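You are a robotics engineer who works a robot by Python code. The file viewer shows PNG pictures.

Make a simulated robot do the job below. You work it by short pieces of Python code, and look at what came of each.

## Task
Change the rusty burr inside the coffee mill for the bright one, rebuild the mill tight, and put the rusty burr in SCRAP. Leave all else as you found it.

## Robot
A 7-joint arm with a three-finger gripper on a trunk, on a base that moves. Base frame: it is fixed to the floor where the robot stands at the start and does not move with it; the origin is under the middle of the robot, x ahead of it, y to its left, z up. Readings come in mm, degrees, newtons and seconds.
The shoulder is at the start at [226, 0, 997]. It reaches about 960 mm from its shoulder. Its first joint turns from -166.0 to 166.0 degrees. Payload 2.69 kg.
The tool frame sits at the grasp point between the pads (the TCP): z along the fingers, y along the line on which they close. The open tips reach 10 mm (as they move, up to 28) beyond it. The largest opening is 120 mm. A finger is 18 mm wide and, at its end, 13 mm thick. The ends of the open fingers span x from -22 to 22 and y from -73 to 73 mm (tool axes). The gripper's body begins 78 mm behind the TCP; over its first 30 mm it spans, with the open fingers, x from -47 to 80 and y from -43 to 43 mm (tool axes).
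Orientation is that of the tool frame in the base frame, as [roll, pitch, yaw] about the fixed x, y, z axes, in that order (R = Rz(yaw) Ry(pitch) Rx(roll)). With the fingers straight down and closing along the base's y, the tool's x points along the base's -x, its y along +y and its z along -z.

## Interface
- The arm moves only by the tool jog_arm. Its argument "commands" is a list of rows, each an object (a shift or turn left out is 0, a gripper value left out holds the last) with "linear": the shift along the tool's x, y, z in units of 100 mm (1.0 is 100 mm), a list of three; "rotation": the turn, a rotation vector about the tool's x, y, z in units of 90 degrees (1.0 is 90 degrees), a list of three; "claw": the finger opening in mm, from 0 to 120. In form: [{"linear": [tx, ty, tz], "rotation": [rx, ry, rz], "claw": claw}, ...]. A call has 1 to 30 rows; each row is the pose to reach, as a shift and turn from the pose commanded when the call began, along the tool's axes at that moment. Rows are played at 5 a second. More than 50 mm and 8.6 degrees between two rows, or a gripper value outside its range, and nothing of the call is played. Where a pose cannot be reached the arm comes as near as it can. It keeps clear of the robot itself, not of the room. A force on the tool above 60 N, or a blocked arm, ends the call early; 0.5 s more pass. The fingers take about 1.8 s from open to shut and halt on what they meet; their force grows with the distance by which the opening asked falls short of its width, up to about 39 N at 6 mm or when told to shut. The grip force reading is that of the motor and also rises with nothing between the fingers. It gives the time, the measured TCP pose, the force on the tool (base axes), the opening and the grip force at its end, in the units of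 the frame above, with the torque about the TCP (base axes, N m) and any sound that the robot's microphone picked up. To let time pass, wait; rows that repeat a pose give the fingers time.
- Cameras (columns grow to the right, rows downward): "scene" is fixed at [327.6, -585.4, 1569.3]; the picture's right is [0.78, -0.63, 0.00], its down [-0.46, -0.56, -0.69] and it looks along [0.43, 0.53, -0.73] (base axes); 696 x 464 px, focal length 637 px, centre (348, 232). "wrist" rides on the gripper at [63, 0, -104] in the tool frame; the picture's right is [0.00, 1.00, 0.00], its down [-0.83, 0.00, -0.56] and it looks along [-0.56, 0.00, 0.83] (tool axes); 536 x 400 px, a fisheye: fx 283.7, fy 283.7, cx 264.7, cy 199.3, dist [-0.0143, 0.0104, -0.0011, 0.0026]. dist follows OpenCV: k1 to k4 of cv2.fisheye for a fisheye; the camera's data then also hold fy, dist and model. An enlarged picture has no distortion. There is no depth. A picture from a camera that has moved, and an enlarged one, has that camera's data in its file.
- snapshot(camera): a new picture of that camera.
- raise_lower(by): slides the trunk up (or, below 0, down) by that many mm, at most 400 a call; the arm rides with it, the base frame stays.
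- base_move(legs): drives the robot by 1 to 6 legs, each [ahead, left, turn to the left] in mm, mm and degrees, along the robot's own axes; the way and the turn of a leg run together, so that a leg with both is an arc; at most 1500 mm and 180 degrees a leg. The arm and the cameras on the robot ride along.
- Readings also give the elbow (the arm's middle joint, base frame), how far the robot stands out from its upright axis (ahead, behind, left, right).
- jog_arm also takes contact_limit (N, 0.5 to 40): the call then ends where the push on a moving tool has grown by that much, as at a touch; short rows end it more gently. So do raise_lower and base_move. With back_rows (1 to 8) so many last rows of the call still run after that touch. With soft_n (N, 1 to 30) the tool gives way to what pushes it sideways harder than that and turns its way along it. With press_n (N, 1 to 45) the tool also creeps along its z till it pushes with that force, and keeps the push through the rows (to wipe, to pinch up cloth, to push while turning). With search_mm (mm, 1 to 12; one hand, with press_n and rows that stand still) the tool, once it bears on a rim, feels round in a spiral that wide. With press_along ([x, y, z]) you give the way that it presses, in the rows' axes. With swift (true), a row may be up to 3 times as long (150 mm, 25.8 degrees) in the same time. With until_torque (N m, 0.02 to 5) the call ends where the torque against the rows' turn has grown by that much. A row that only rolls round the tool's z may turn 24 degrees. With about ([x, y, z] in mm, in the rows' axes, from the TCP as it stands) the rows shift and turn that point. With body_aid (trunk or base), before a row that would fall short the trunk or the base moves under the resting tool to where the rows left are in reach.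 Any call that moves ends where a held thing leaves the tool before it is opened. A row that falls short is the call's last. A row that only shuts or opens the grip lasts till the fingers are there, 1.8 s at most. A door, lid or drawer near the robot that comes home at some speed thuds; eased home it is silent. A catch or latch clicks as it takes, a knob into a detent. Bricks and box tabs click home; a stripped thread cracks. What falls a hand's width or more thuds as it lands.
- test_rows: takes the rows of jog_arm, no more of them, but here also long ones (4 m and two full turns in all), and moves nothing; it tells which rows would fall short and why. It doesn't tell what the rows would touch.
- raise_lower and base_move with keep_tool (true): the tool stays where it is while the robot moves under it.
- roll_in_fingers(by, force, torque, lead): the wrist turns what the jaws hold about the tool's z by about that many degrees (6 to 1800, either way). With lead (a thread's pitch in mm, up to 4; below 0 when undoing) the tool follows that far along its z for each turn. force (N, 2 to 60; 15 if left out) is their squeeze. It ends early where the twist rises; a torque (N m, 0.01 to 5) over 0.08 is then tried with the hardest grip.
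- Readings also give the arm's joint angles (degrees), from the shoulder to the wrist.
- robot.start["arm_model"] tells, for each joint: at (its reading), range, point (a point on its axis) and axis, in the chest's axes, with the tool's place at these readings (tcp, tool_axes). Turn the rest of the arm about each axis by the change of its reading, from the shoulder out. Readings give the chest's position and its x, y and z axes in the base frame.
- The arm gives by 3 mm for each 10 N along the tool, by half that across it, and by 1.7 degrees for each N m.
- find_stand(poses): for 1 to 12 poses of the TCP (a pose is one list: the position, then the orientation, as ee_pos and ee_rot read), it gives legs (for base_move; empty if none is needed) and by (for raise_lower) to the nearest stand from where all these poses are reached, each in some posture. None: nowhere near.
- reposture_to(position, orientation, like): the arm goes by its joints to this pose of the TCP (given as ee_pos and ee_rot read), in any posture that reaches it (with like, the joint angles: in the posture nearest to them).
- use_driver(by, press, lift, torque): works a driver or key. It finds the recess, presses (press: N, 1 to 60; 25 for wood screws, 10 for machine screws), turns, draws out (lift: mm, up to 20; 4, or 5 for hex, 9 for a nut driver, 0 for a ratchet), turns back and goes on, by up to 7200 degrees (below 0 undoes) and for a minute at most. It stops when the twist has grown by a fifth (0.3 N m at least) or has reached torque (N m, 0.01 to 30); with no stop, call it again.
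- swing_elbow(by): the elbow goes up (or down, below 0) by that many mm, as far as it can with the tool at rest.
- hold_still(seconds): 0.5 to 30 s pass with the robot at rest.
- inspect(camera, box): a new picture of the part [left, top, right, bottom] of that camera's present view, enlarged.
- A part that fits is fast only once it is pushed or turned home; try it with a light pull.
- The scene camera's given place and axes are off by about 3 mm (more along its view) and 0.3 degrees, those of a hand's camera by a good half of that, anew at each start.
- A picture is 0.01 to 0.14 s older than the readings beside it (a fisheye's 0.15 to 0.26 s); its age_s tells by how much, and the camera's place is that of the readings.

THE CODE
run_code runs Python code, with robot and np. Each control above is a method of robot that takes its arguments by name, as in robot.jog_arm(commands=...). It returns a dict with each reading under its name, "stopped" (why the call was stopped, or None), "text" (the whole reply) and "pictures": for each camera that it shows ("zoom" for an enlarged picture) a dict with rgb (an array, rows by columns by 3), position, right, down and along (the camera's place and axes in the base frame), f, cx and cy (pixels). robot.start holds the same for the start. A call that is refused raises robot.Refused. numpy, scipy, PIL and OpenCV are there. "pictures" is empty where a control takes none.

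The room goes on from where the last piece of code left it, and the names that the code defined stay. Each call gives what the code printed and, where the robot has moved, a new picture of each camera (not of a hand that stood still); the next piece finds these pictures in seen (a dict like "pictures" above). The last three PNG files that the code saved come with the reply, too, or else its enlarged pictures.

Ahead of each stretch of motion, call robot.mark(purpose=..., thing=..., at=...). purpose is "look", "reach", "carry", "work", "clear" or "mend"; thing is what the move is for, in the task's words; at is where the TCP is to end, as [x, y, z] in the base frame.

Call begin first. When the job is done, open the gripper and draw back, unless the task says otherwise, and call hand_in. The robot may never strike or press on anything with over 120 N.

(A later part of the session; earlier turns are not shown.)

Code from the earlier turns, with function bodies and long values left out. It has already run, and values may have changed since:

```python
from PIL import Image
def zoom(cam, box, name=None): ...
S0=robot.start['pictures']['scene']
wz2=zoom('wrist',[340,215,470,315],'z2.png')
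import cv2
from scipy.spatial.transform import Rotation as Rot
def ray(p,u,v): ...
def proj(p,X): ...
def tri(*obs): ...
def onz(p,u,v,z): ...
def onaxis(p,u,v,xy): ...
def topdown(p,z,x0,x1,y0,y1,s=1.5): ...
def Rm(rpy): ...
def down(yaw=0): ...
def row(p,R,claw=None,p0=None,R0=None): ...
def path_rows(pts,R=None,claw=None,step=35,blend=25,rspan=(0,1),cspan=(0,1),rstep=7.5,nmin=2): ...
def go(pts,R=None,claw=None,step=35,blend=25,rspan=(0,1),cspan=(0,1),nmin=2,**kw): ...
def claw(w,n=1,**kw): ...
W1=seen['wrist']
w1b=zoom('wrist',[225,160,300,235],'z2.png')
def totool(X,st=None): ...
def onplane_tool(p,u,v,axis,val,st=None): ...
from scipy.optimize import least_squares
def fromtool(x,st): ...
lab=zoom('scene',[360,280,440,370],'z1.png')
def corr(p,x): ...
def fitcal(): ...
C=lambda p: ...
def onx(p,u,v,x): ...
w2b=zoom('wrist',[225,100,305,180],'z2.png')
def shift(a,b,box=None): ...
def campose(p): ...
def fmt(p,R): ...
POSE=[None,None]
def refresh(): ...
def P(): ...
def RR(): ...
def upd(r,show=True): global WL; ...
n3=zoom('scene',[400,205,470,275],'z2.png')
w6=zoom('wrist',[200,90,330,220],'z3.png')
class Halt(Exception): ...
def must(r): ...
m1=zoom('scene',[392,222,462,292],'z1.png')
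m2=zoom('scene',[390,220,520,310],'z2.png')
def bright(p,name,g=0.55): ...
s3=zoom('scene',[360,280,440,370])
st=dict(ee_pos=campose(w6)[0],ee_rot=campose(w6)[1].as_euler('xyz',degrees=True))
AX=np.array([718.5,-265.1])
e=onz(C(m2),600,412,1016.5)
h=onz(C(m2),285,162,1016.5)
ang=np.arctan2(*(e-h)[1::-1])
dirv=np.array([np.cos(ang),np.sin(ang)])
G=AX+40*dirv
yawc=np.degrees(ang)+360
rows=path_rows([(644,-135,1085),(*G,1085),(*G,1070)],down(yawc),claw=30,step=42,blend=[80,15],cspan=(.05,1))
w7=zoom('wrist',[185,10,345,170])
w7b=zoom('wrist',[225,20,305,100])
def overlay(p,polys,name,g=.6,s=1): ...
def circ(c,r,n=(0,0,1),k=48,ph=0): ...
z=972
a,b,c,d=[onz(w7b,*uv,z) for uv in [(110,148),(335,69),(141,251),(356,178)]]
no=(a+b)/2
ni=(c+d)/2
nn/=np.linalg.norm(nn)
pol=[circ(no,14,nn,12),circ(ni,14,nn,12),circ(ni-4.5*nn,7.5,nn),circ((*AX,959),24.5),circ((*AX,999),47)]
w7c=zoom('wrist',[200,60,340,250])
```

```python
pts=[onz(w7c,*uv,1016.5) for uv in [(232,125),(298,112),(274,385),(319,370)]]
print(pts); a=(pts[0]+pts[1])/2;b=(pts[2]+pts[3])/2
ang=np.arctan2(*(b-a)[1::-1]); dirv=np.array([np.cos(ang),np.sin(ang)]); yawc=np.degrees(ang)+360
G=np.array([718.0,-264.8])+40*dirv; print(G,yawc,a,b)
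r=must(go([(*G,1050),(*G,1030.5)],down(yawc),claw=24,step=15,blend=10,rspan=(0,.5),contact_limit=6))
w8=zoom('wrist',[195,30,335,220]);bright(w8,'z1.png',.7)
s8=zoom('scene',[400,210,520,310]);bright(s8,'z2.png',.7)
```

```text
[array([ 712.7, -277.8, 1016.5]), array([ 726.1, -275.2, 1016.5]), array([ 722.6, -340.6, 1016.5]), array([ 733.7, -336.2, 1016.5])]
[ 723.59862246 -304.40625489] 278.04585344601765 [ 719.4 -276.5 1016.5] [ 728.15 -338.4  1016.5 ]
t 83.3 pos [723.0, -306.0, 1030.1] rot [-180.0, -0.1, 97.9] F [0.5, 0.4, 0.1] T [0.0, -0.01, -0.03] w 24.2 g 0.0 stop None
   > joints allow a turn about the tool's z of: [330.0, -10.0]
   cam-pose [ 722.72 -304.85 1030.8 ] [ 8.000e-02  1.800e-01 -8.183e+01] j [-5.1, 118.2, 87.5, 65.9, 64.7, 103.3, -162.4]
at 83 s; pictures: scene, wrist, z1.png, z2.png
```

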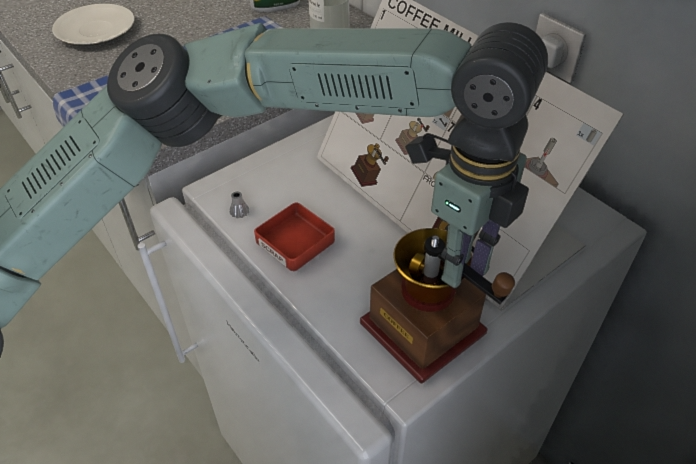

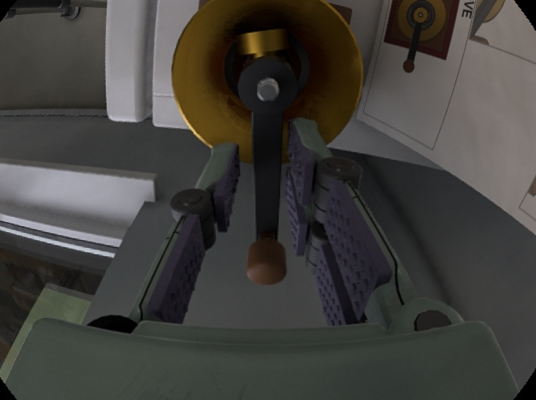

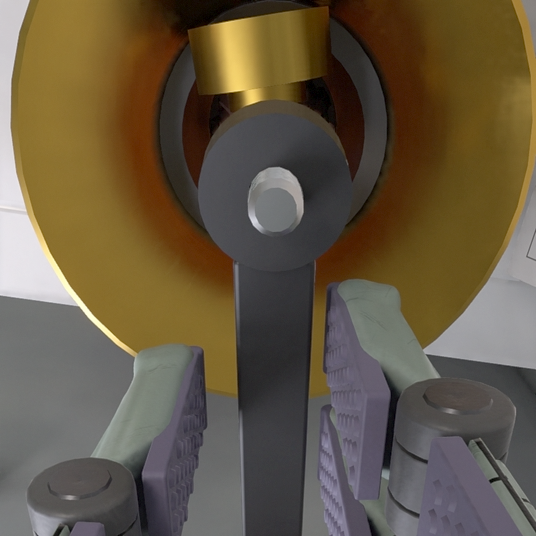

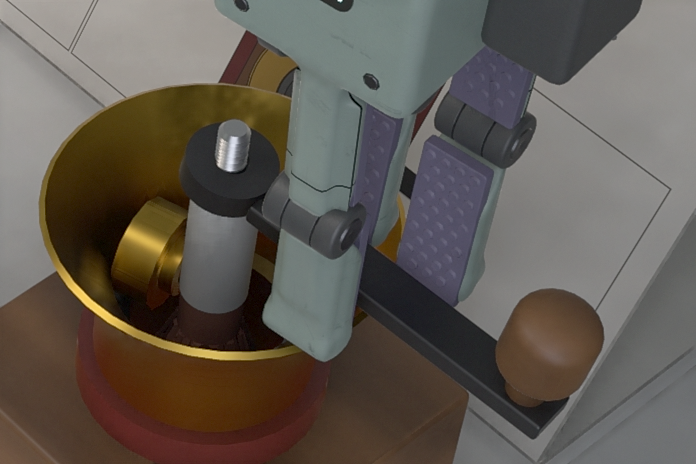

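```python
def T(p,u,v,z):
    a,R=campose(p);o,d=ray(p,u,v);o=R.inv().apply(o-a);d=R.inv().apply(d);return (o+d*(z-o[2])/d[2]).round(2)
print(T(w8,274,190,12),T(w8,274,450,14),T(w8,275,209,0))
r=must(upd(robot.jog_arm(commands=[{'linear':[0,.014,0],'claw':19},{'linear':[0,.014,0],'claw':7}])))
cr_on=zoom('wrist',[225,45,305,125]);bright(cr_on,'z1.png',.7); CR_POSE=campose(cr_on)
robot.mark(purpose='carry',thing='crank of the coffee mill',at=[775,-15,871])
p=P().copy()
r=must(go([p+[0,0,30]],step=5,contact_limit=5))
cr_up=zoom('wrist',[225,45,305,125]);bright(cr_up,'z2.png',.7)
s9=zoom('scene',[400,195,520,295]);bright(s9,'z3.png',.7)
```

```text
[41.04  1.13 12.  ] [-7.7   1.43 14.  ] [40.77  1.17  0.  ]
t 84.2 pos [724.6, -305.5, 1031.6] rot [-180.0, -0.1, 98.0] F [0.1, -1.2, 0.5] T [-0.02, -0.01, 0.0] w 13.9 g 28.1 stop None
   > joints allow a turn about the tool's z of: [330.0, -10.0]
   cam-pose [ 724.28 -305.13 1030.61] [ -0.     0.12 -81.75] j [-5.0, 118.2, 87.5, 65.6, 64.8, 103.4, -162.1]
t 86.4 pos [725.8, -305.7, 1062.2] rot [-179.9, -0.1, 97.9] F [1.1, -0.1, -0.4] T [-0.02, 0.01, 0.03] w 13.9 g 29.3 stop None
   > joints allow a turn about the tool's z of: [330.0, -10.0]
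   cam-pose [ 725.56 -306.34 1060.83] [ 3.000e-02  6.000e-02 -8.178e+01] j [-2.7, 120.2, 87.3, 60.1, 64.2, 106.7, -159.9]
at 86 s; pictures: scene, wrist, z1.png, z2.png, z3.png
```

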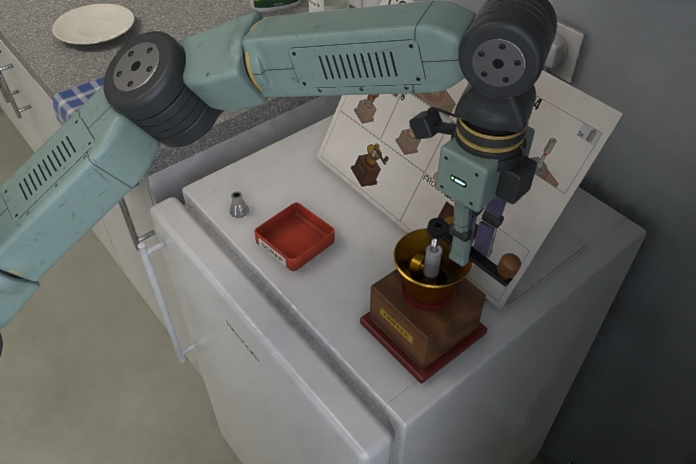

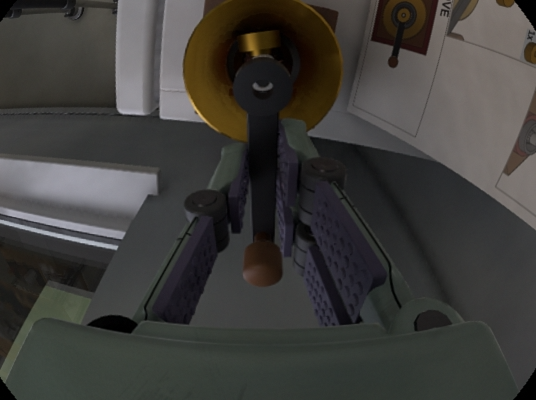

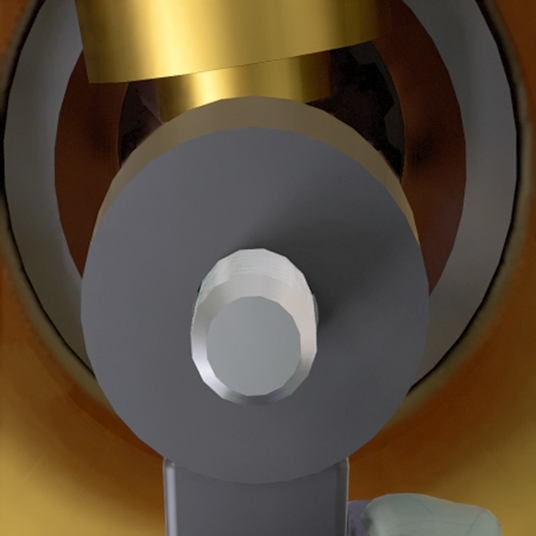

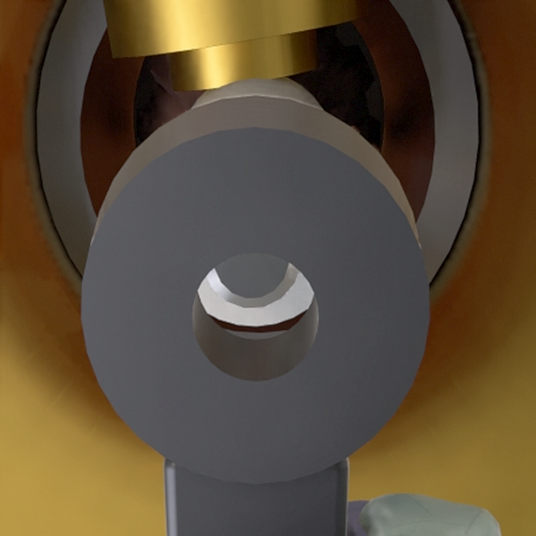

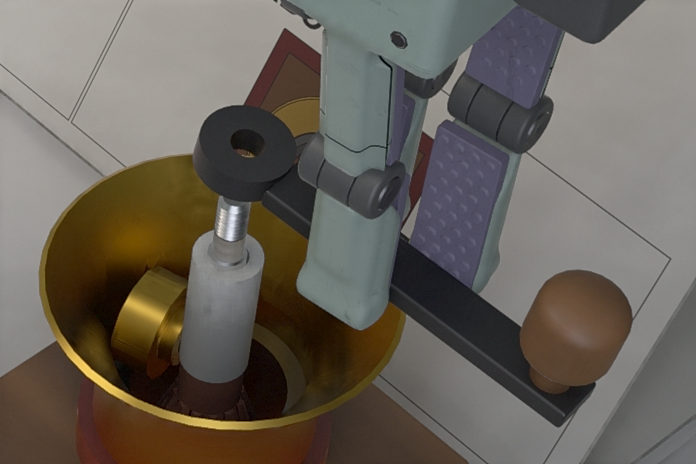

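```python
p=P().copy()
rows=path_rows([p+[0,0,28],(772,-15,1080),(772,-15,890)],down(268),step=32,blend=[14,100],rspan=(.1,.6))
print(len(rows),robot.test_rows(commands=rows)['text'])
r=must(upd(robot.jog_arm(commands=rows)))
p=P().copy()
r=go([(p[0],p[1],870)],down(268),step=2.5,contact_limit=3)
a=zoom('wrist',[195,30,335,300]);bright(a,'z1.png',.8)
u,v=proj(C(S0),[772,-25,870])[0]
b=zoom('scene',[u-60,v-45,u+60,v+35],'z2.png')
```

```text
18 every row is in reach
t 90.4 pos [772.1, -14.4, 890.6] rot [179.8, 0.1, 87.5] F [-0.3, 0.1, -1.2] T [0.03, 0.0, -0.03] w 13.9 g 28.4 stop None
   > joints allow a turn about the tool's z of: [300.0, -40.0]
   cam-pose [771.75 -13.46 889.12] [-8.000e-02 -9.000e-02 -9.214e+01] j [-44.6, 104.8, 85.9, 89.3, 75.2, 94.0, -133.4]
t 92.4 pos [774.1, -14.9, 880.5] rot [179.8, 0.2, 87.5] F [-0.2, 0.3, -0.7] T [-0.05, 0.04, -0.03] w 13.9 g 28.5 stop stopped in row 7: the force on the tool changed by as much as was asked; the commanded pose now lies on the row's line, as far along as the tool got
   > joints allow a turn about the tool's z of: [300.0, -40.0]
   > stopped in row 7: the force on the tool changed by as much as was asked; the commanded pose now lies on the row's line, as far along as the tool got
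   cam-pose [773.34 -13.68 881.19] [-2.000e-02 -2.600e-01 -9.212e+01] j [-44.7, 104.2, 86.5, 89.7, 75.7, 93.2, -133.6]
at 92 s; pictures: scene, wrist, z1.png, z2.png
```

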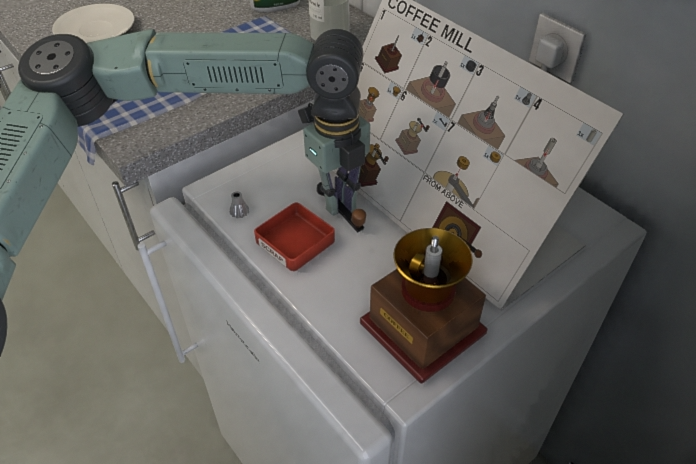

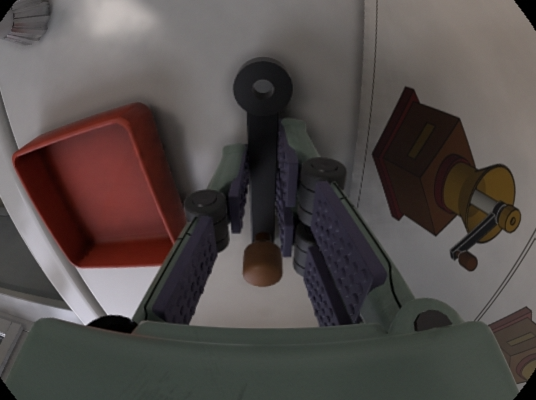

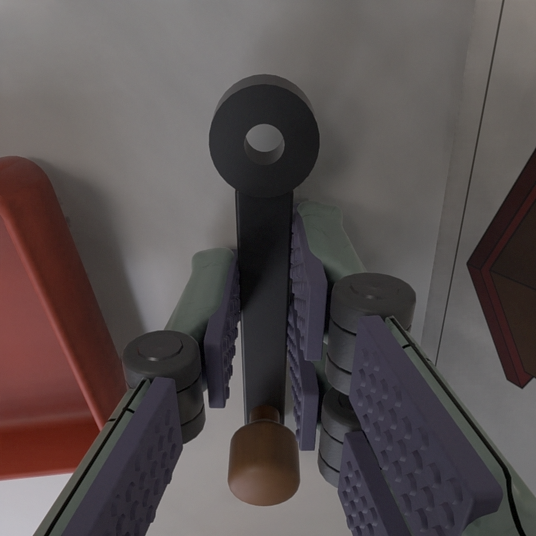

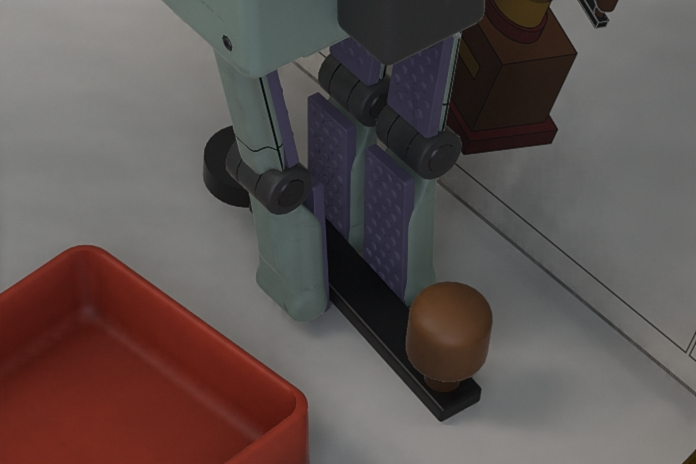

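```python
for z in (846,851,856):
    print(z,onz(a,455,150,z),onz(W1,430,198.3,z),onz(C(b),600,333,z), onz(wz2,100,376,z))
print('hub',tri((a,264.5,144),(C(b),238,152)),'arm end',onaxis(C(b),444,421,(762.8,-76.6)))
r=upd(robot.hold_still(seconds=0.5))
```

```text
846 [824.7  17.6 846. ] [828.3  16.8 846. ] [822.9 -71.4 846. ] [832.9 -71.2 846. ]
851 [822.9  18.7 851. ] [825.   12.9 851. ] [819.4 -75.  851. ] [825.1 -74.7 851. ]
856 [821.2  19.9 856. ] [821.7   8.9 856. ] [816.  -78.6 856. ] [817.3 -78.1 856. ]
hub (array([774.3,  26.4, 872.2]), [0.0, 0.0]) arm end (array([762.8, -76.6, 855.5]), np.float64(976.2906729780261))
t 92.9 pos [774.1, -14.9, 880.5] rot [179.8, 0.2, 87.5] F [0.1, 0.0, 0.3] T [-0.03, 0.05, -0.01] w 13.9 g 29.0 stop None
   > mean force: [-0.02, -0.02, -0.21]
   cam-pose [773.34 -13.68 881.19] [-2.000e-02 -2.600e-01 -9.212e+01] j [-44.7, 104.2, 86.5, 89.8, 75.7, 93.2, -133.6]
at 93 s; pictures: scene, wrist
```

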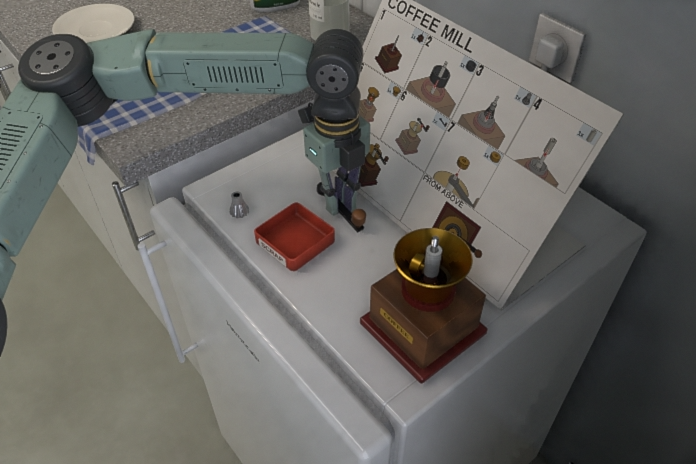

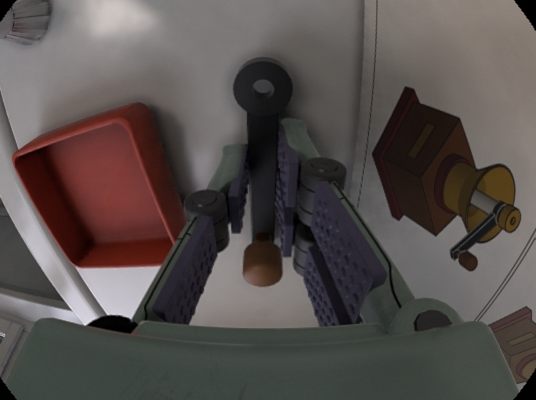

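```python
r=upd(robot.jog_arm(commands=[{'linear':[0,0,d/100]} for d in (1,2,3)],contact_limit=6))
```

```text
t 94.0 pos [773.3, -14.8, 880.1] rot [179.9, 0.7, 87.6] F [0.1, 0.8, 5.2] T [-0.34, 0.04, 0.02] w 13.9 g 28.9 stop None
   > joints allow a turn about the tool's z of: [300.0, -40.0]
   cam-pose [773.59 -13.12 879.79] [ -0.48  -0.79 -92.03] j [-44.9, 103.9, 86.4, 89.8, 75.7, 92.9, -133.4]
at 94 s; pictures: scene, wrist
```

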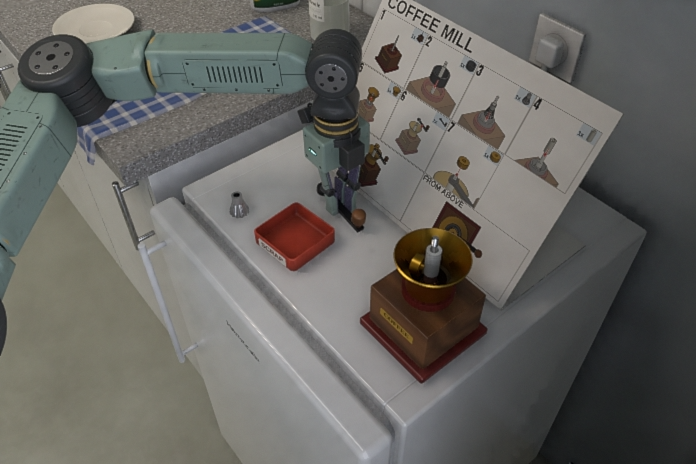

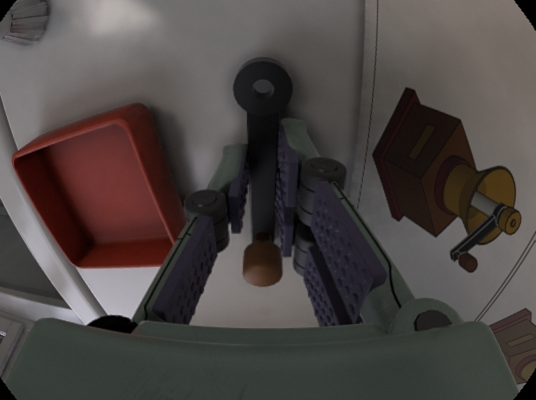

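```python
r=upd(robot.jog_arm(commands=[{'linear':[0,0,-.01],'rotation':[0,-1.3/90,0]},{'linear':[0,0,-.02],'rotation':[0,-2.7/90,0]},{'linear':[0,0,-.02],'rotation':[0,-2.7/90,0],'claw':18},{'linear':[0,0,-.02],'rotation':[0,-2.7/90,0],'claw':26}],about=[-62,0,29]))
cr_tab=zoom('wrist',[195,30,335,300]);bright(cr_tab,'z1.png',.8)
robot.mark(purpose='reach',thing='hopper of the coffee mill',at=[718,-265,1004])
p=P().copy()
rows=path_rows([(p[0],p[1],1085),(718,-265,1080),(718,-265,1055)],down(268),claw=110,step=42,blend=[110,22],cspan=(.17,1))
print(len(rows),robot.test_rows(commands=rows)['text'])
r=must(upd(robot.jog_arm(commands=rows)))
h1=zoom('wrist',[185,50,345,210]);bright(h1,'z2.png',.7)
```

```text
t 95.2 pos [772.9, -13.0, 879.2] rot [179.6, 2.4, 87.6] F [-0.9, 0.8, 3.0] T [0.05, -0.02, 0.03] w 25.9 g 0.2 stop None
   > mean force: [-0.66, 0.72, 2.44]
   > joints allow a turn about the tool's z of: [300.0, -40.0]
   cam-pose [772.54 -11.15 878.68] [ -1.61  -2.25 -92.08] j [-45.9, 103.2, 85.9, 90.2, 75.3, 92.1, -132.8]
13 every row is in reach
t 98.3 pos [718.4, -266.4, 1053.6] rot [-179.8, 0.1, 87.8] F [0.3, -0.3, -0.6] T [0.01, -0.02, 0.03] w 109.9 g 0.1 stop None
   > joints allow a turn about the tool's z of: [320.0, -20.0]
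   cam-pose [ 719.43 -266.72 1053.12] [-2.700e-01 -4.000e-02 -9.209e+01] j [-11.2, 120.4, 84.4, 69.1, 62.5, 105.0, -150.8]
at 98 s; pictures: scene, wrist, z1.png, z2.png
```

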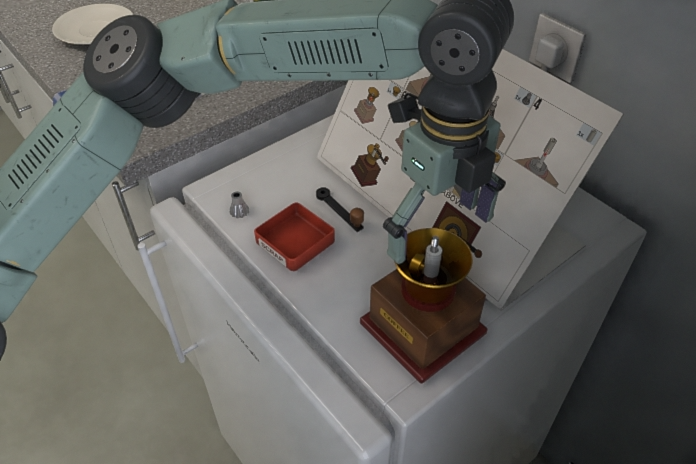

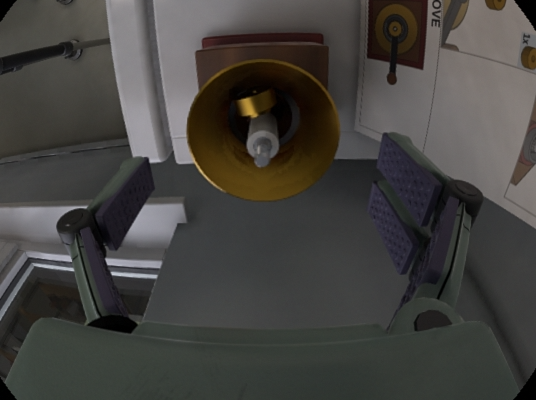

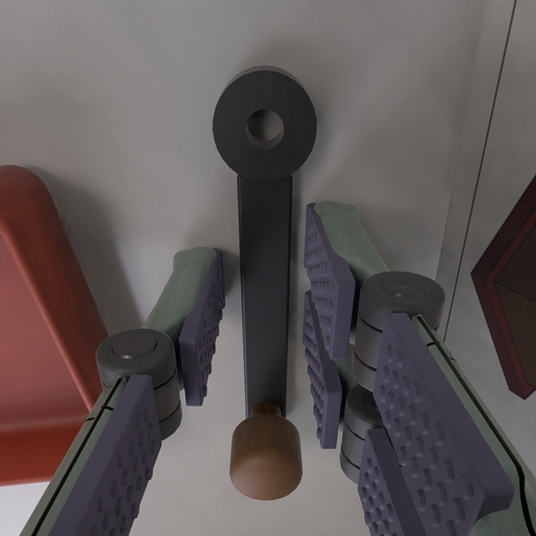

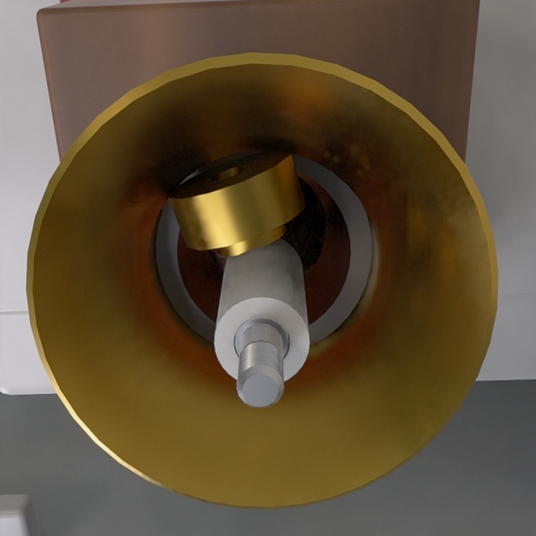

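```python
from scipy.ndimage import map_coordinates, gaussian_filter
def fitcirc(p,c,r,free='xyr',n=(0,0,1),arc=None,win=8,iters=3,show=False):
    """fit a level circle to image edges; free = which of x,y,z,r vary"""
    im=[gaussian_filter((p['rgb'][...,k]/255.)**.6,1.0) for k in range(3)]
    x=np.array([*c,r],float);idx=['xyzr'.index(k) for k in free]
    t=np.radians(np.arange(0,360,3.)) if arc is None else np.radians(np.concatenate([np.arange(a,b,3.) for a,b in arc]))
    n=np.array(n,float);n/=np.linalg.norm(n);a=np.cross([0,1.,0],n);a/=np.linalg.norm(a);b=np.cross(n,a)
    pts=lambda x,dt=0: proj(p,x[:3]+x[3]*(np.outer(np.cos(t+dt),a)+np.outer(np.sin(t+dt),b)))
    for it in range(iters):
        uv=pts(x);tg=pts(x,.01)-uv;nr=np.stack([tg[:,1],-tg[:,0]],1);nr/=np.linalg.norm(nr,axis=1)[:,None]
        w=win if it==0 else max(3,win/2)
        s=np.arange(-w,w+.01,.25);q=uv[:,None]+s[None,:,None]*nr[:,None]
        g=sum(np.gradient(map_coordinates(k,[q[...,1],q[...,0]],order=1,mode='nearest'),axis=1)**2 for k in im)**.5
        e=uv+s[g.argmax(1)][:,None]*nr;wt=np.clip(g.max(1)/np.median(g.max(1)),0,1)
        def res(y):
            xx=x.copy();xx[idx]=y;return ((pts(xx)-e)*nr).sum(1)*wt
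        so=least_squares(res,x[idx],loss='cauchy',f_scale=1.);x[idx]=so.x
    return x.round(2),round(float(np.median(np.abs(so.fun))),2)
def intool(p,X):
    a,R=campose(p);return R.inv().apply(np.array(X[:3])-a).round(2)
c0=onz(h1,259.5,389,1031);print('tip',c0)
rim,e=fitcirc(h1,(c0[0],c0[1],999),47.3,'xyr',win=6);print('rim',rim,e,intool(h1,rim))
sl,e=fitcirc(h1,onz(h1,262,343,1011),9,'xyr',win=5);print('sleeve',sl,e,intool(h1,sl))
rg,e=fitcirc(h1,(c0[0],c0[1],955),20.7,'xyr',win=6,arc=[(-60,50),(170,230)]);print('ring in',rg,e)
overlay(h1,[circ(rim[:3],rim[3]),circ(sl[:3],sl[3]),circ(rg[:3],rg[3]),circ(rg[:3],26),circ(c0,3)],'z1.png',s=1.6)
s10=zoom('scene',[392,222,477,317]);
overlay(C(s10),[circ((*AX,999),47),circ((*AX,946),33.5),circ((*AX,934),33.5),circ((*AX,946),29.5),circ((*AX,955),20.7),circ((*AX,1011),9)],'z2.png',s=1.6)
```

```text
tip [ 718.2 -265.3 1031. ]
rim [ 718.37 -265.12  999.     46.46] 0.23 [ 1.75 -0.98 54.12]
sleeve [ 718.39 -265.65 1011.      8.97] 0.15 [ 1.18 -0.97 42.12]
ring in [ 718.41 -266.83  955.     21.13] 0.19
at 98 s; pictures: z1.png, z2.png
```

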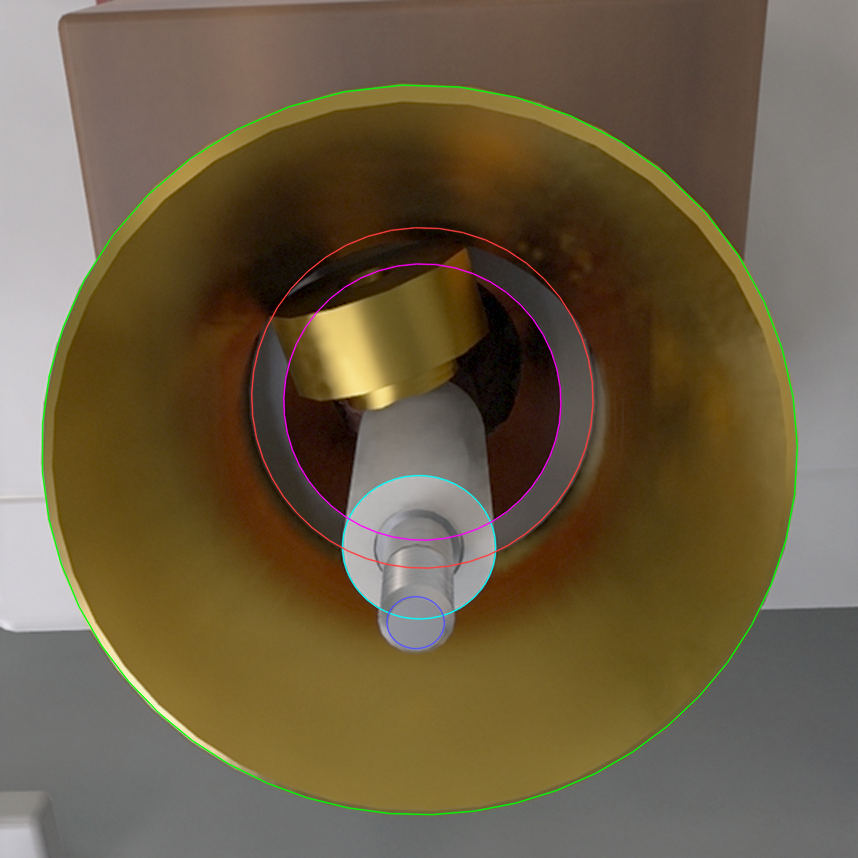

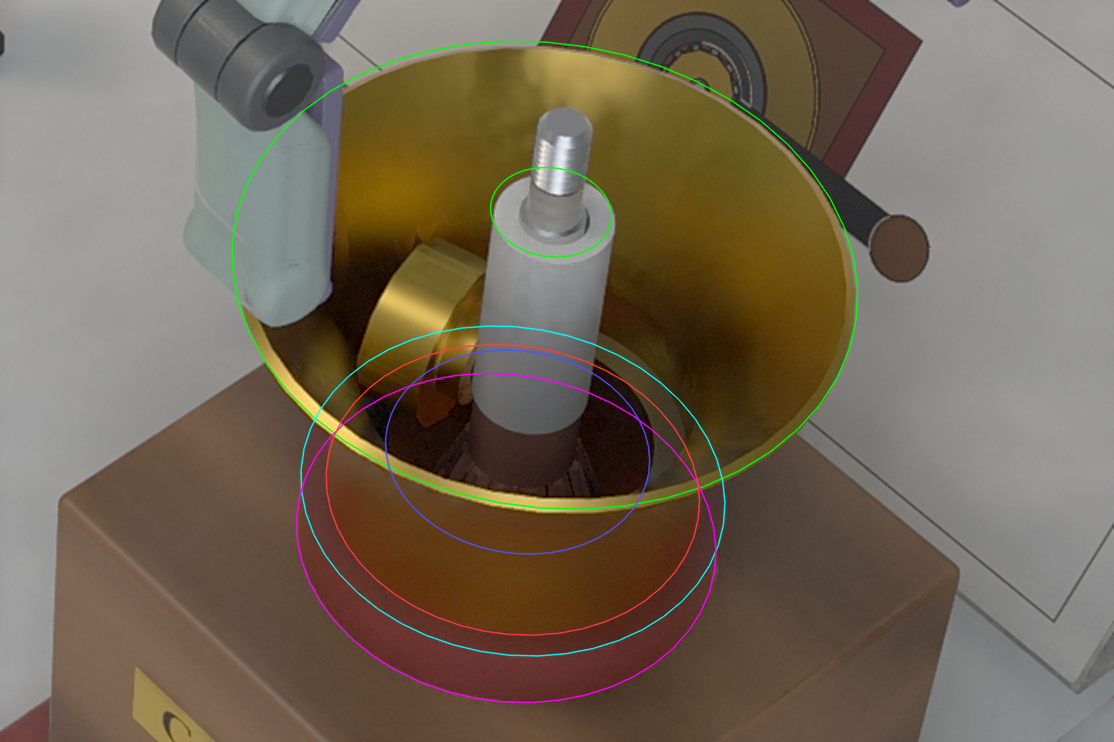

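```python
print(T(cr_up,255.5,317,11.6))
r=must(go([(718.9,-265.1,1004)],down(268),claw=104,step=22))
h2=zoom('wrist',[150,60,380,290])
c0=np.array([718.4,-265.1,999]);rim,e=fitcirc(h2,c0,46.5,'xyr',win=8);print('rim',rim,e,intool(h2,rim))
rim2,e=fitcirc(h2,c0,46.5,'xyz',win=8);print('rim',rim2,e,intool(h2,rim2))
overlay(h2,[circ(rim[:3],rim[3])],'z1.png')
```

```text
[39.42 -0.73 11.6 ]
t 99.4 pos [719.8, -265.8, 1004.8] rot [-179.8, 0.0, 87.9] F [-0.2, -0.5, 0.9] T [0.01, 0.02, 0.02] w 104.2 g 0.1 stop None
   > joints allow a turn about the tool's z of: [330.0, -20.0]
   cam-pose [ 718.15 -264.33 1004.43] [-2.900e-01 -4.000e-02 -9.204e+01] j [-13.8, 117.3, 85.9, 75.9, 63.9, 100.0, -153.2]
rim [ 717.52 -263.33  999.     44.85] 0.26 [ 1.   -0.65  5.43]
rim [ 717.41 -265.61  994.99   46.5 ] 0.26 [-1.27 -0.67  9.45]
at 99 s; pictures: scene, wrist, z1.png
```

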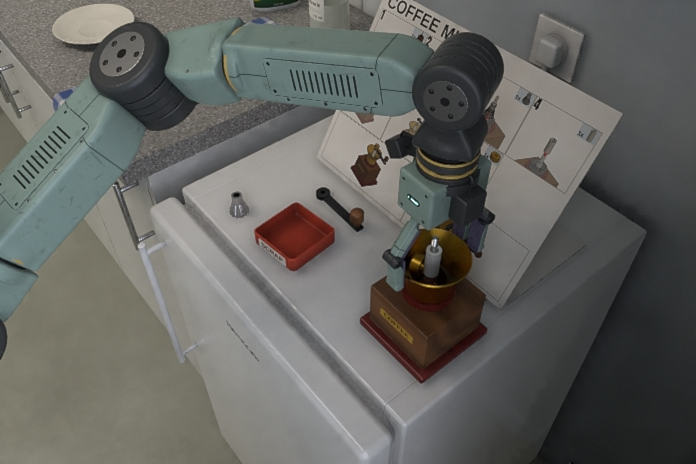

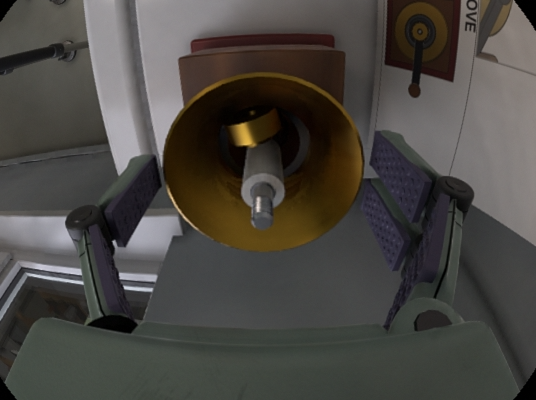

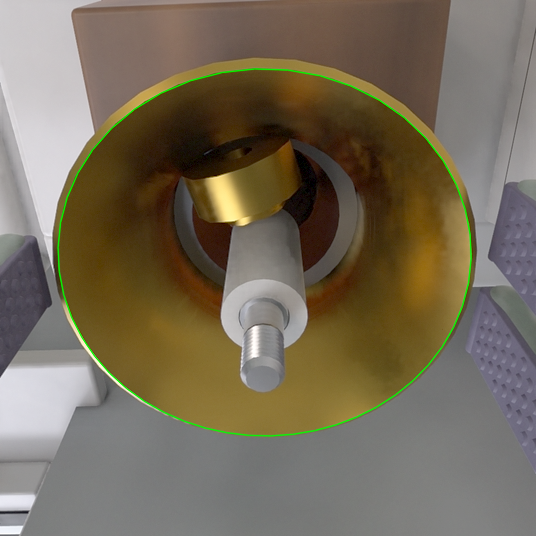

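```python
r=must(upd(robot.jog_arm(commands=[{'linear':[.004,0,0],'claw':97},{'linear':[.004,0,0],'claw':86}])))
h3=zoom('wrist',[205,85,325,205]);bright(h3,'z1.png',.6)
h3w=zoom('wrist',[150,60,380,290]); HP_POSE=campose(h3w)
sA=zoom('scene',[392,222,477,317])
robot.mark(purpose='carry',thing='hopper of the coffee mill',at=[738,-140,910])
r=upd(robot.jog_arm(commands=[{'linear':[.003,0,-d/100]} for d in (1,2.5,4,5.5,7,9)],contact_limit=6))
h4=zoom('wrist',[205,85,325,205]);bright(h4,'z2.png',.6)
sB=zoom('scene',[392,222,477,317]);bright(sB,'z3.png',.6)
```

```text
t 100.9 pos [718.1, -265.4, 1006.3] rot [-179.9, 0.0, 87.8] F [0.1, 0.4, -0.1] T [0.01, -0.04, -0.02] w 92.6 g 37.8 stop None
   > joints allow a turn about the tool's z of: [330.0, -20.0]
   cam-pose [ 717.2  -264.75 1006.52] [-2.300e-01  6.000e-02 -9.198e+01] j [-13.9, 117.4, 85.8, 76.0, 63.9, 100.0, -153.2]
t 102.5 pos [718.1, -263.4, 1013.7] rot [-179.8, 0.1, 87.8] F [-0.9, -1.3, -1.0] T [-0.05, 0.03, 0.0] w 92.6 g 38.0 stop None
   > joints allow a turn about the tool's z of: [330.0, -20.0]
   cam-pose [ 718.35 -262.15 1014.02] [-2.100e-01  4.000e-02 -9.206e+01] j [-13.8, 118.0, 85.4, 74.9, 63.5, 100.9, -152.6]
at 103 s; pictures: scene, wrist, z1.png, z2.png, z3.png
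```

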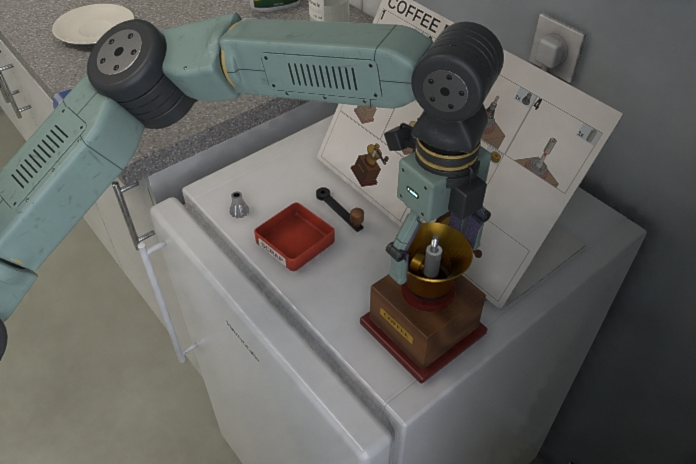

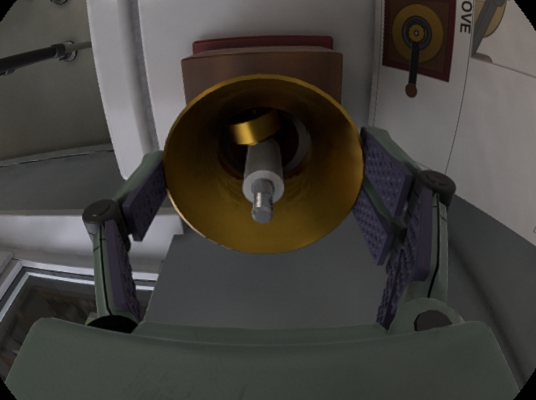

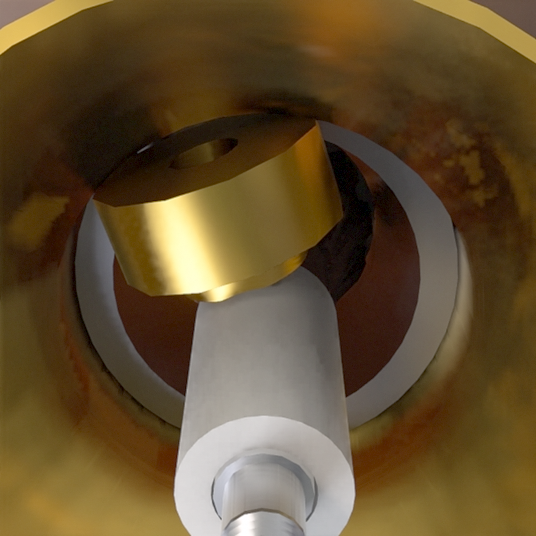

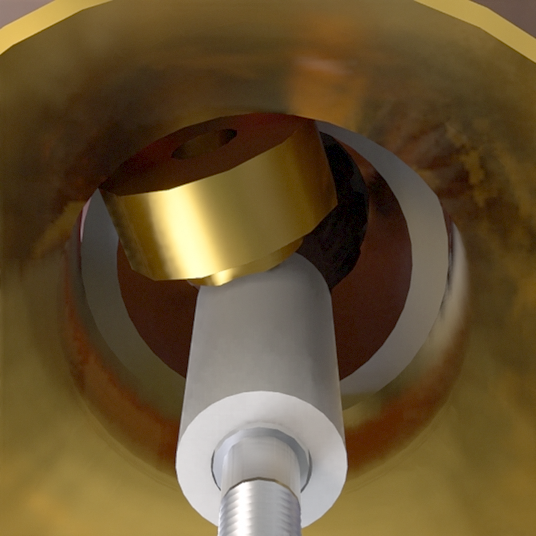

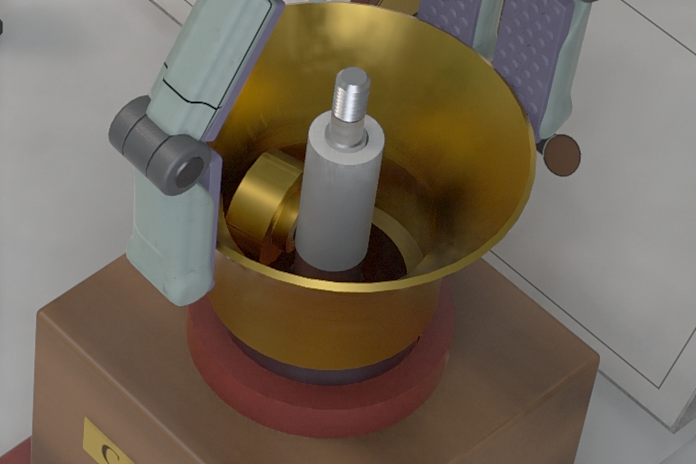

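```python
print('nut shift px',shift(sA,sB,(228,145,296,265)))
rows=[{'linear':[s*.95/100,-s*.31/100,-d/100]} for s,d in ((0,1.5),(0,3),(1,4),(2,5),(3,6.5),(3,9),(3,12),(3,15))]
r=upd(robot.jog_arm(commands=rows,contact_limit=4))
h5=zoom('wrist',[205,85,325,205]);bright(h5,'z2.png',.6)
sC=zoom('scene',[392,222,477,317]);bright(sC,'z3.png',.6)
```

```text
nut shift px (array([ 1.4 , -0.63], dtype=float32), 0.952)
t 104.5 pos [718.1, -260.0, 1030.5] rot [-179.8, 0.0, 87.8] F [0.5, 0.0, -1.4] T [0.02, 0.02, 0.0] w 92.6 g 37.9 stop None
   > joints allow a turn about the tool's z of: [320.0, -20.0]
   cam-pose [ 718.07 -260.19 1028.8 ] [-2.100e-01 -7.000e-02 -9.197e+01] j [-13.6, 119.1, 84.9, 73.5, 62.8, 102.2, -152.0]
at 105 s; pictures: scene, wrist, z2.png, z3.png
```

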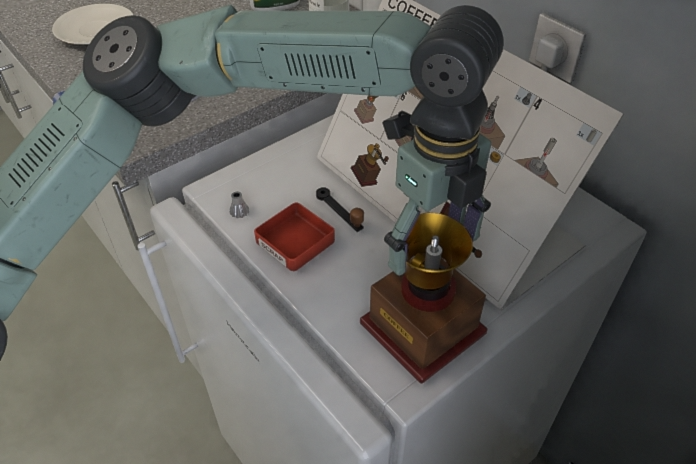

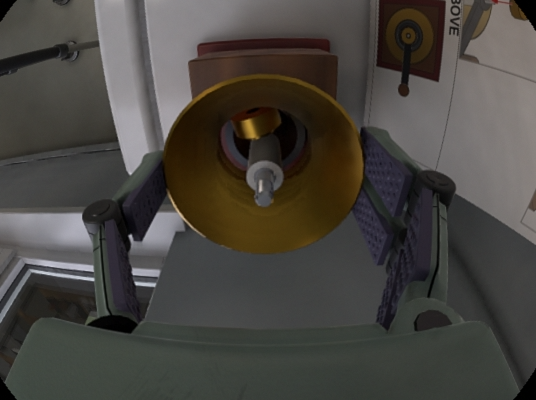

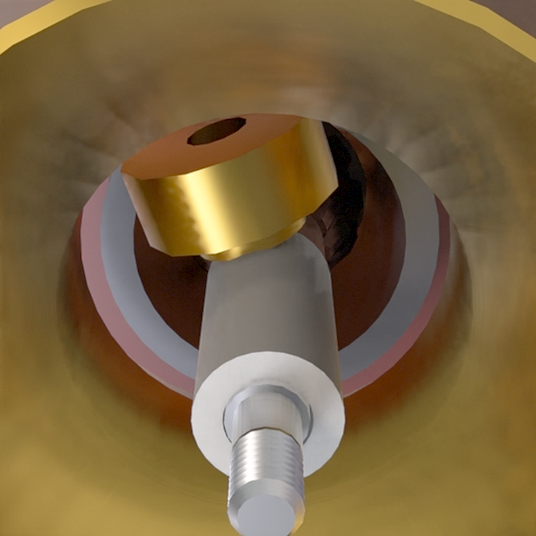

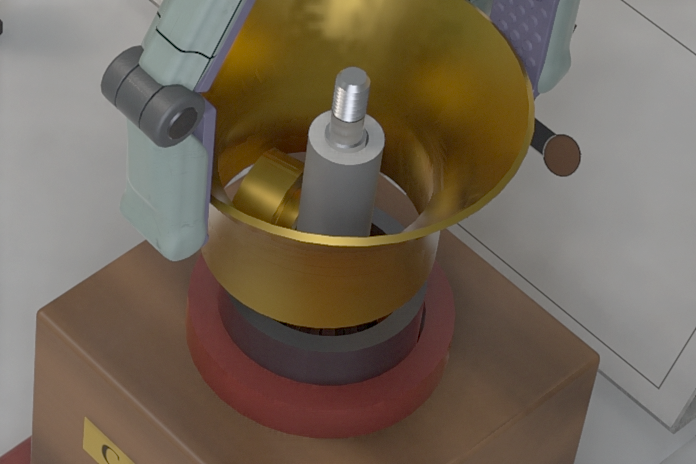

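```python
p=P().copy()
def chain(segs):
    """rows for several path pieces played in one call"""
    keep=list(POSE);p0,R0=P().copy(),RR();out=[]
    for pts,R,kw in segs:
        pa,Ra=P().copy(),RR()
        for d in path_rows(pts,R,**kw):
            q=pa+Ra.apply(np.array(d['linear'])*100);Rq=Ra*Rot.from_rotvec(np.array(d['rotation'])*90,degrees=True)
            out.append(row(q,Rq,d.get('claw'),p0,R0))
        POSE[0],POSE[1]=q,Rq
    POSE[:]=keep;return out
def liftthen(dzs,pts,R,**kw):
    keep=list(POSE);p0,R0=P().copy(),RR()
    out=[row(p0+[0,0,d],R0) for d in dzs]
    pa=p0+[0,0,dzs[-1]];POSE[0]=pa
    for d in path_rows(pts,R,**kw):
        q=pa+R0.apply(np.array(d['linear'])*100);Rq=R0*Rot.from_rotvec(np.array(d['rotation'])*90,degrees=True)
        out.append(row(q,Rq,d.get('claw'),p0,R0))
    POSE[:]=keep;return out
def show_rows(rows):
    print([tuple((P()+RR().apply(np.array(d['linear'])*100)).round().astype(int).tolist()) for d in rows])
rows=liftthen([3,7,12,17],[(p[0],p[1],1125),(738,-140,1125),(738,-140,921)],down(268),step=26,blend=[22,45])
show_rows(rows);t=robot.test_rows(commands=rows)['text'];print(len(rows),t)
assert t.startswith('every')
r=must(upd(robot.jog_arm(commands=rows)))
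p=P().copy()
r=go([(p[0],p[1],906)],down(268),step=2.5,contact_limit=3)
sD=zoom('scene',[392,222,477,317]);bright(sD,'z3.png',.6)
```

```text
[(718, -260, 1032), (718, -260, 1036), (718, -260, 1041), (718, -260, 1046), (718, -260, 1051), (718, -260, 1066), (718, -260, 1089), (718, -259, 1113), (722, -239, 1125), (726, -215, 1125), (730, -191, 1125), (734, -167, 1123), (737, -147, 1109), (738, -140, 1086), (738, -140, 1062), (738, -140, 1037), (738, -140, 1013), (738, -140, 988), (738, -140, 964), (738, -140, 941), (738, -140, 926), (738, -140, 921)]
22 every row is in reach
t 109.3 pos [737.7, -141.3, 921.0] rot [179.9, -0.4, 87.7] F [0.0, 0.2, -0.8] T [0.05, -0.02, 0.01] w 92.6 g 37.5 stop None
   > joints allow a turn about the tool's z of: [320.0, -30.0]
   cam-pose [ 738.15 -140.89  920.71] [ 3.300e-01  8.000e-02 -9.195e+01] j [-32.4, 109.1, 84.8, 91.1, 71.0, 94.8, -148.1]
t 111.7 pos [737.6, -141.1, 909.2] rot [-179.9, 0.1, 87.8] F [0.2, -0.4, 0.6] T [-0.03, -0.04, 0.0] w 92.6 g 38.0 stop stopped in row 9: the force on the tool changed by as much as was asked; the commanded pose now lies on the row's line, as far along as the tool got
   > joints allow a turn about the tool's z of: [320.0, -30.0]
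   > stopped in row 9: the force on the tool changed by as much as was asked; the commanded pose now lies on the row's line, as far along as the tool got
   cam-pose [ 736.86 -141.36  908.42] [-2.100e-01  3.000e-02 -9.187e+01] j [-32.7, 108.1, 85.5, 91.8, 71.5, 93.7, -148.3]
at 112 s; pictures: scene, wrist, z3.png
```

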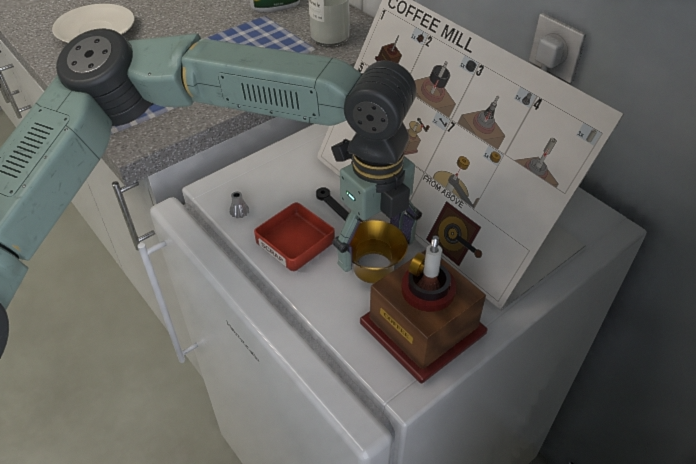

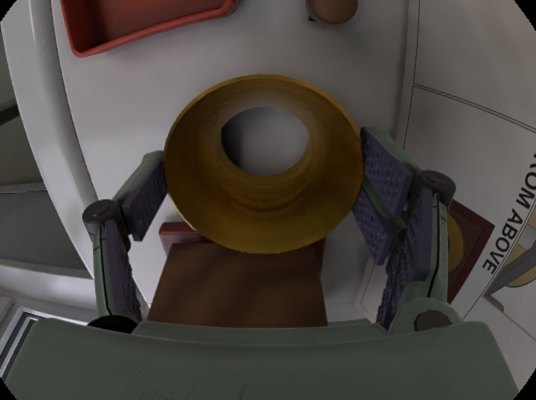

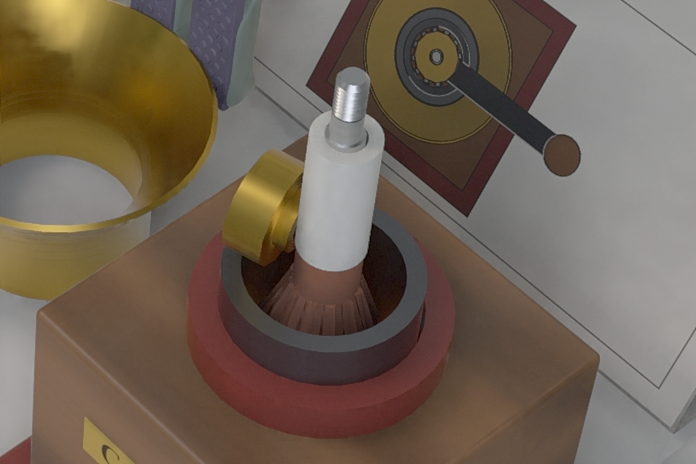

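```python
AX=np.array([718.4,-265.1])
HOP_TAB=campose(WL)
cD=C(sD)
for nm,r0,z0,arc in [('ring out',26,955,[(170,350)]),('ring in',21,955,[(170,350)]),('collar',34,947,[(170,330)]),('sleeve top',9,1010,None),('sleeve bot',9,970,[(140,300)])]:
    f,e=fitcirc(cD,(*AX,z0),r0,'zr',win=7,arc=arc);print(nm,f,e)
print('nut hole',tri((h4,205,142),(h5,217,131),(h3,204,153)))
for z in (967,969,971):
    print(z,onz(h5,217,131,z),onz(h5,121,170,z),onz(h5,322,121,z))
def nutmodel(c,az,tilt=0):
    n=np.array([np.cos(np.radians(az))*np.cos(np.radians(tilt)),np.sin(np.radians(az))*np.cos(np.radians(tilt)),np.sin(np.radians(tilt))]);c=np.array(c,float)
    return [circ(c+5.5*n,14,n,24),circ(c-5.5*n,14,n,24),circ(c-10*n,7.5,n),circ(c+5.5*n,4.3,n)]
az=106;NC=np.array([AX[0]+17.7*np.cos(np.radians(az)),AX[1]+17.7*np.sin(np.radians(az)),969.5])
overlay(cD,nutmodel(NC,az),'z1.png',s=1.5);overlay(h5,nutmodel(NC,az),'z2.png')
def tilted(yaw,th): return down(yaw)*Rot.from_euler('y',-th,degrees=True)   # th>0: hand leans to the camera's side
for yaw,th in [(286,45),(286,50),(106,-45)]:
    R=tilted(yaw,th);zt_=R.apply([0,0,1]);g=NC-21*zt_
    print(yaw,th,zt_.round(2),robot.test_rows(commands=[row(P()+[0,0,80],RR()),row(g-40*zt_,R),row(g,R),row(g+[0,20,30],R)])['text'])
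```

```text
ring out [ 718.4  -265.1   959.     25.64] 0.25
ring in [ 718.4  -265.1   954.6    22.46] 0.73
collar [ 718.4  -265.1   946.73   33.98] 0.25
sleeve top [ 718.4  -265.1  1009.83    9.6 ] 0.84
sleeve bot [ 718.4  -265.1   971.43   10.1 ] 0.68
nut hole (array([ 715.1, -224.5, 1033.7]), [0.9, 0.6, 0.5])
967 [ 711.6 -244.2  967. ] [ 697.7 -249.2  967. ] [ 726.3 -243.3  967. ]
969 [ 711.7 -243.6  969. ] [ 698.  -248.6  969. ] [ 726.2 -242.8  969. ]
971 [ 711.8 -243.   971. ] [ 698.2 -247.9  971. ] [ 726.1 -242.2  971. ]
286 45 [ 0.19 -0.68 -0.71] every row is in reach
286 50 [ 0.21 -0.74 -0.64] every row is in reach
106 -45 [ 0.19 -0.68 -0.71] every row is in reach
at 112 s; pictures: scene, wrist, z1.png, z2.png
```

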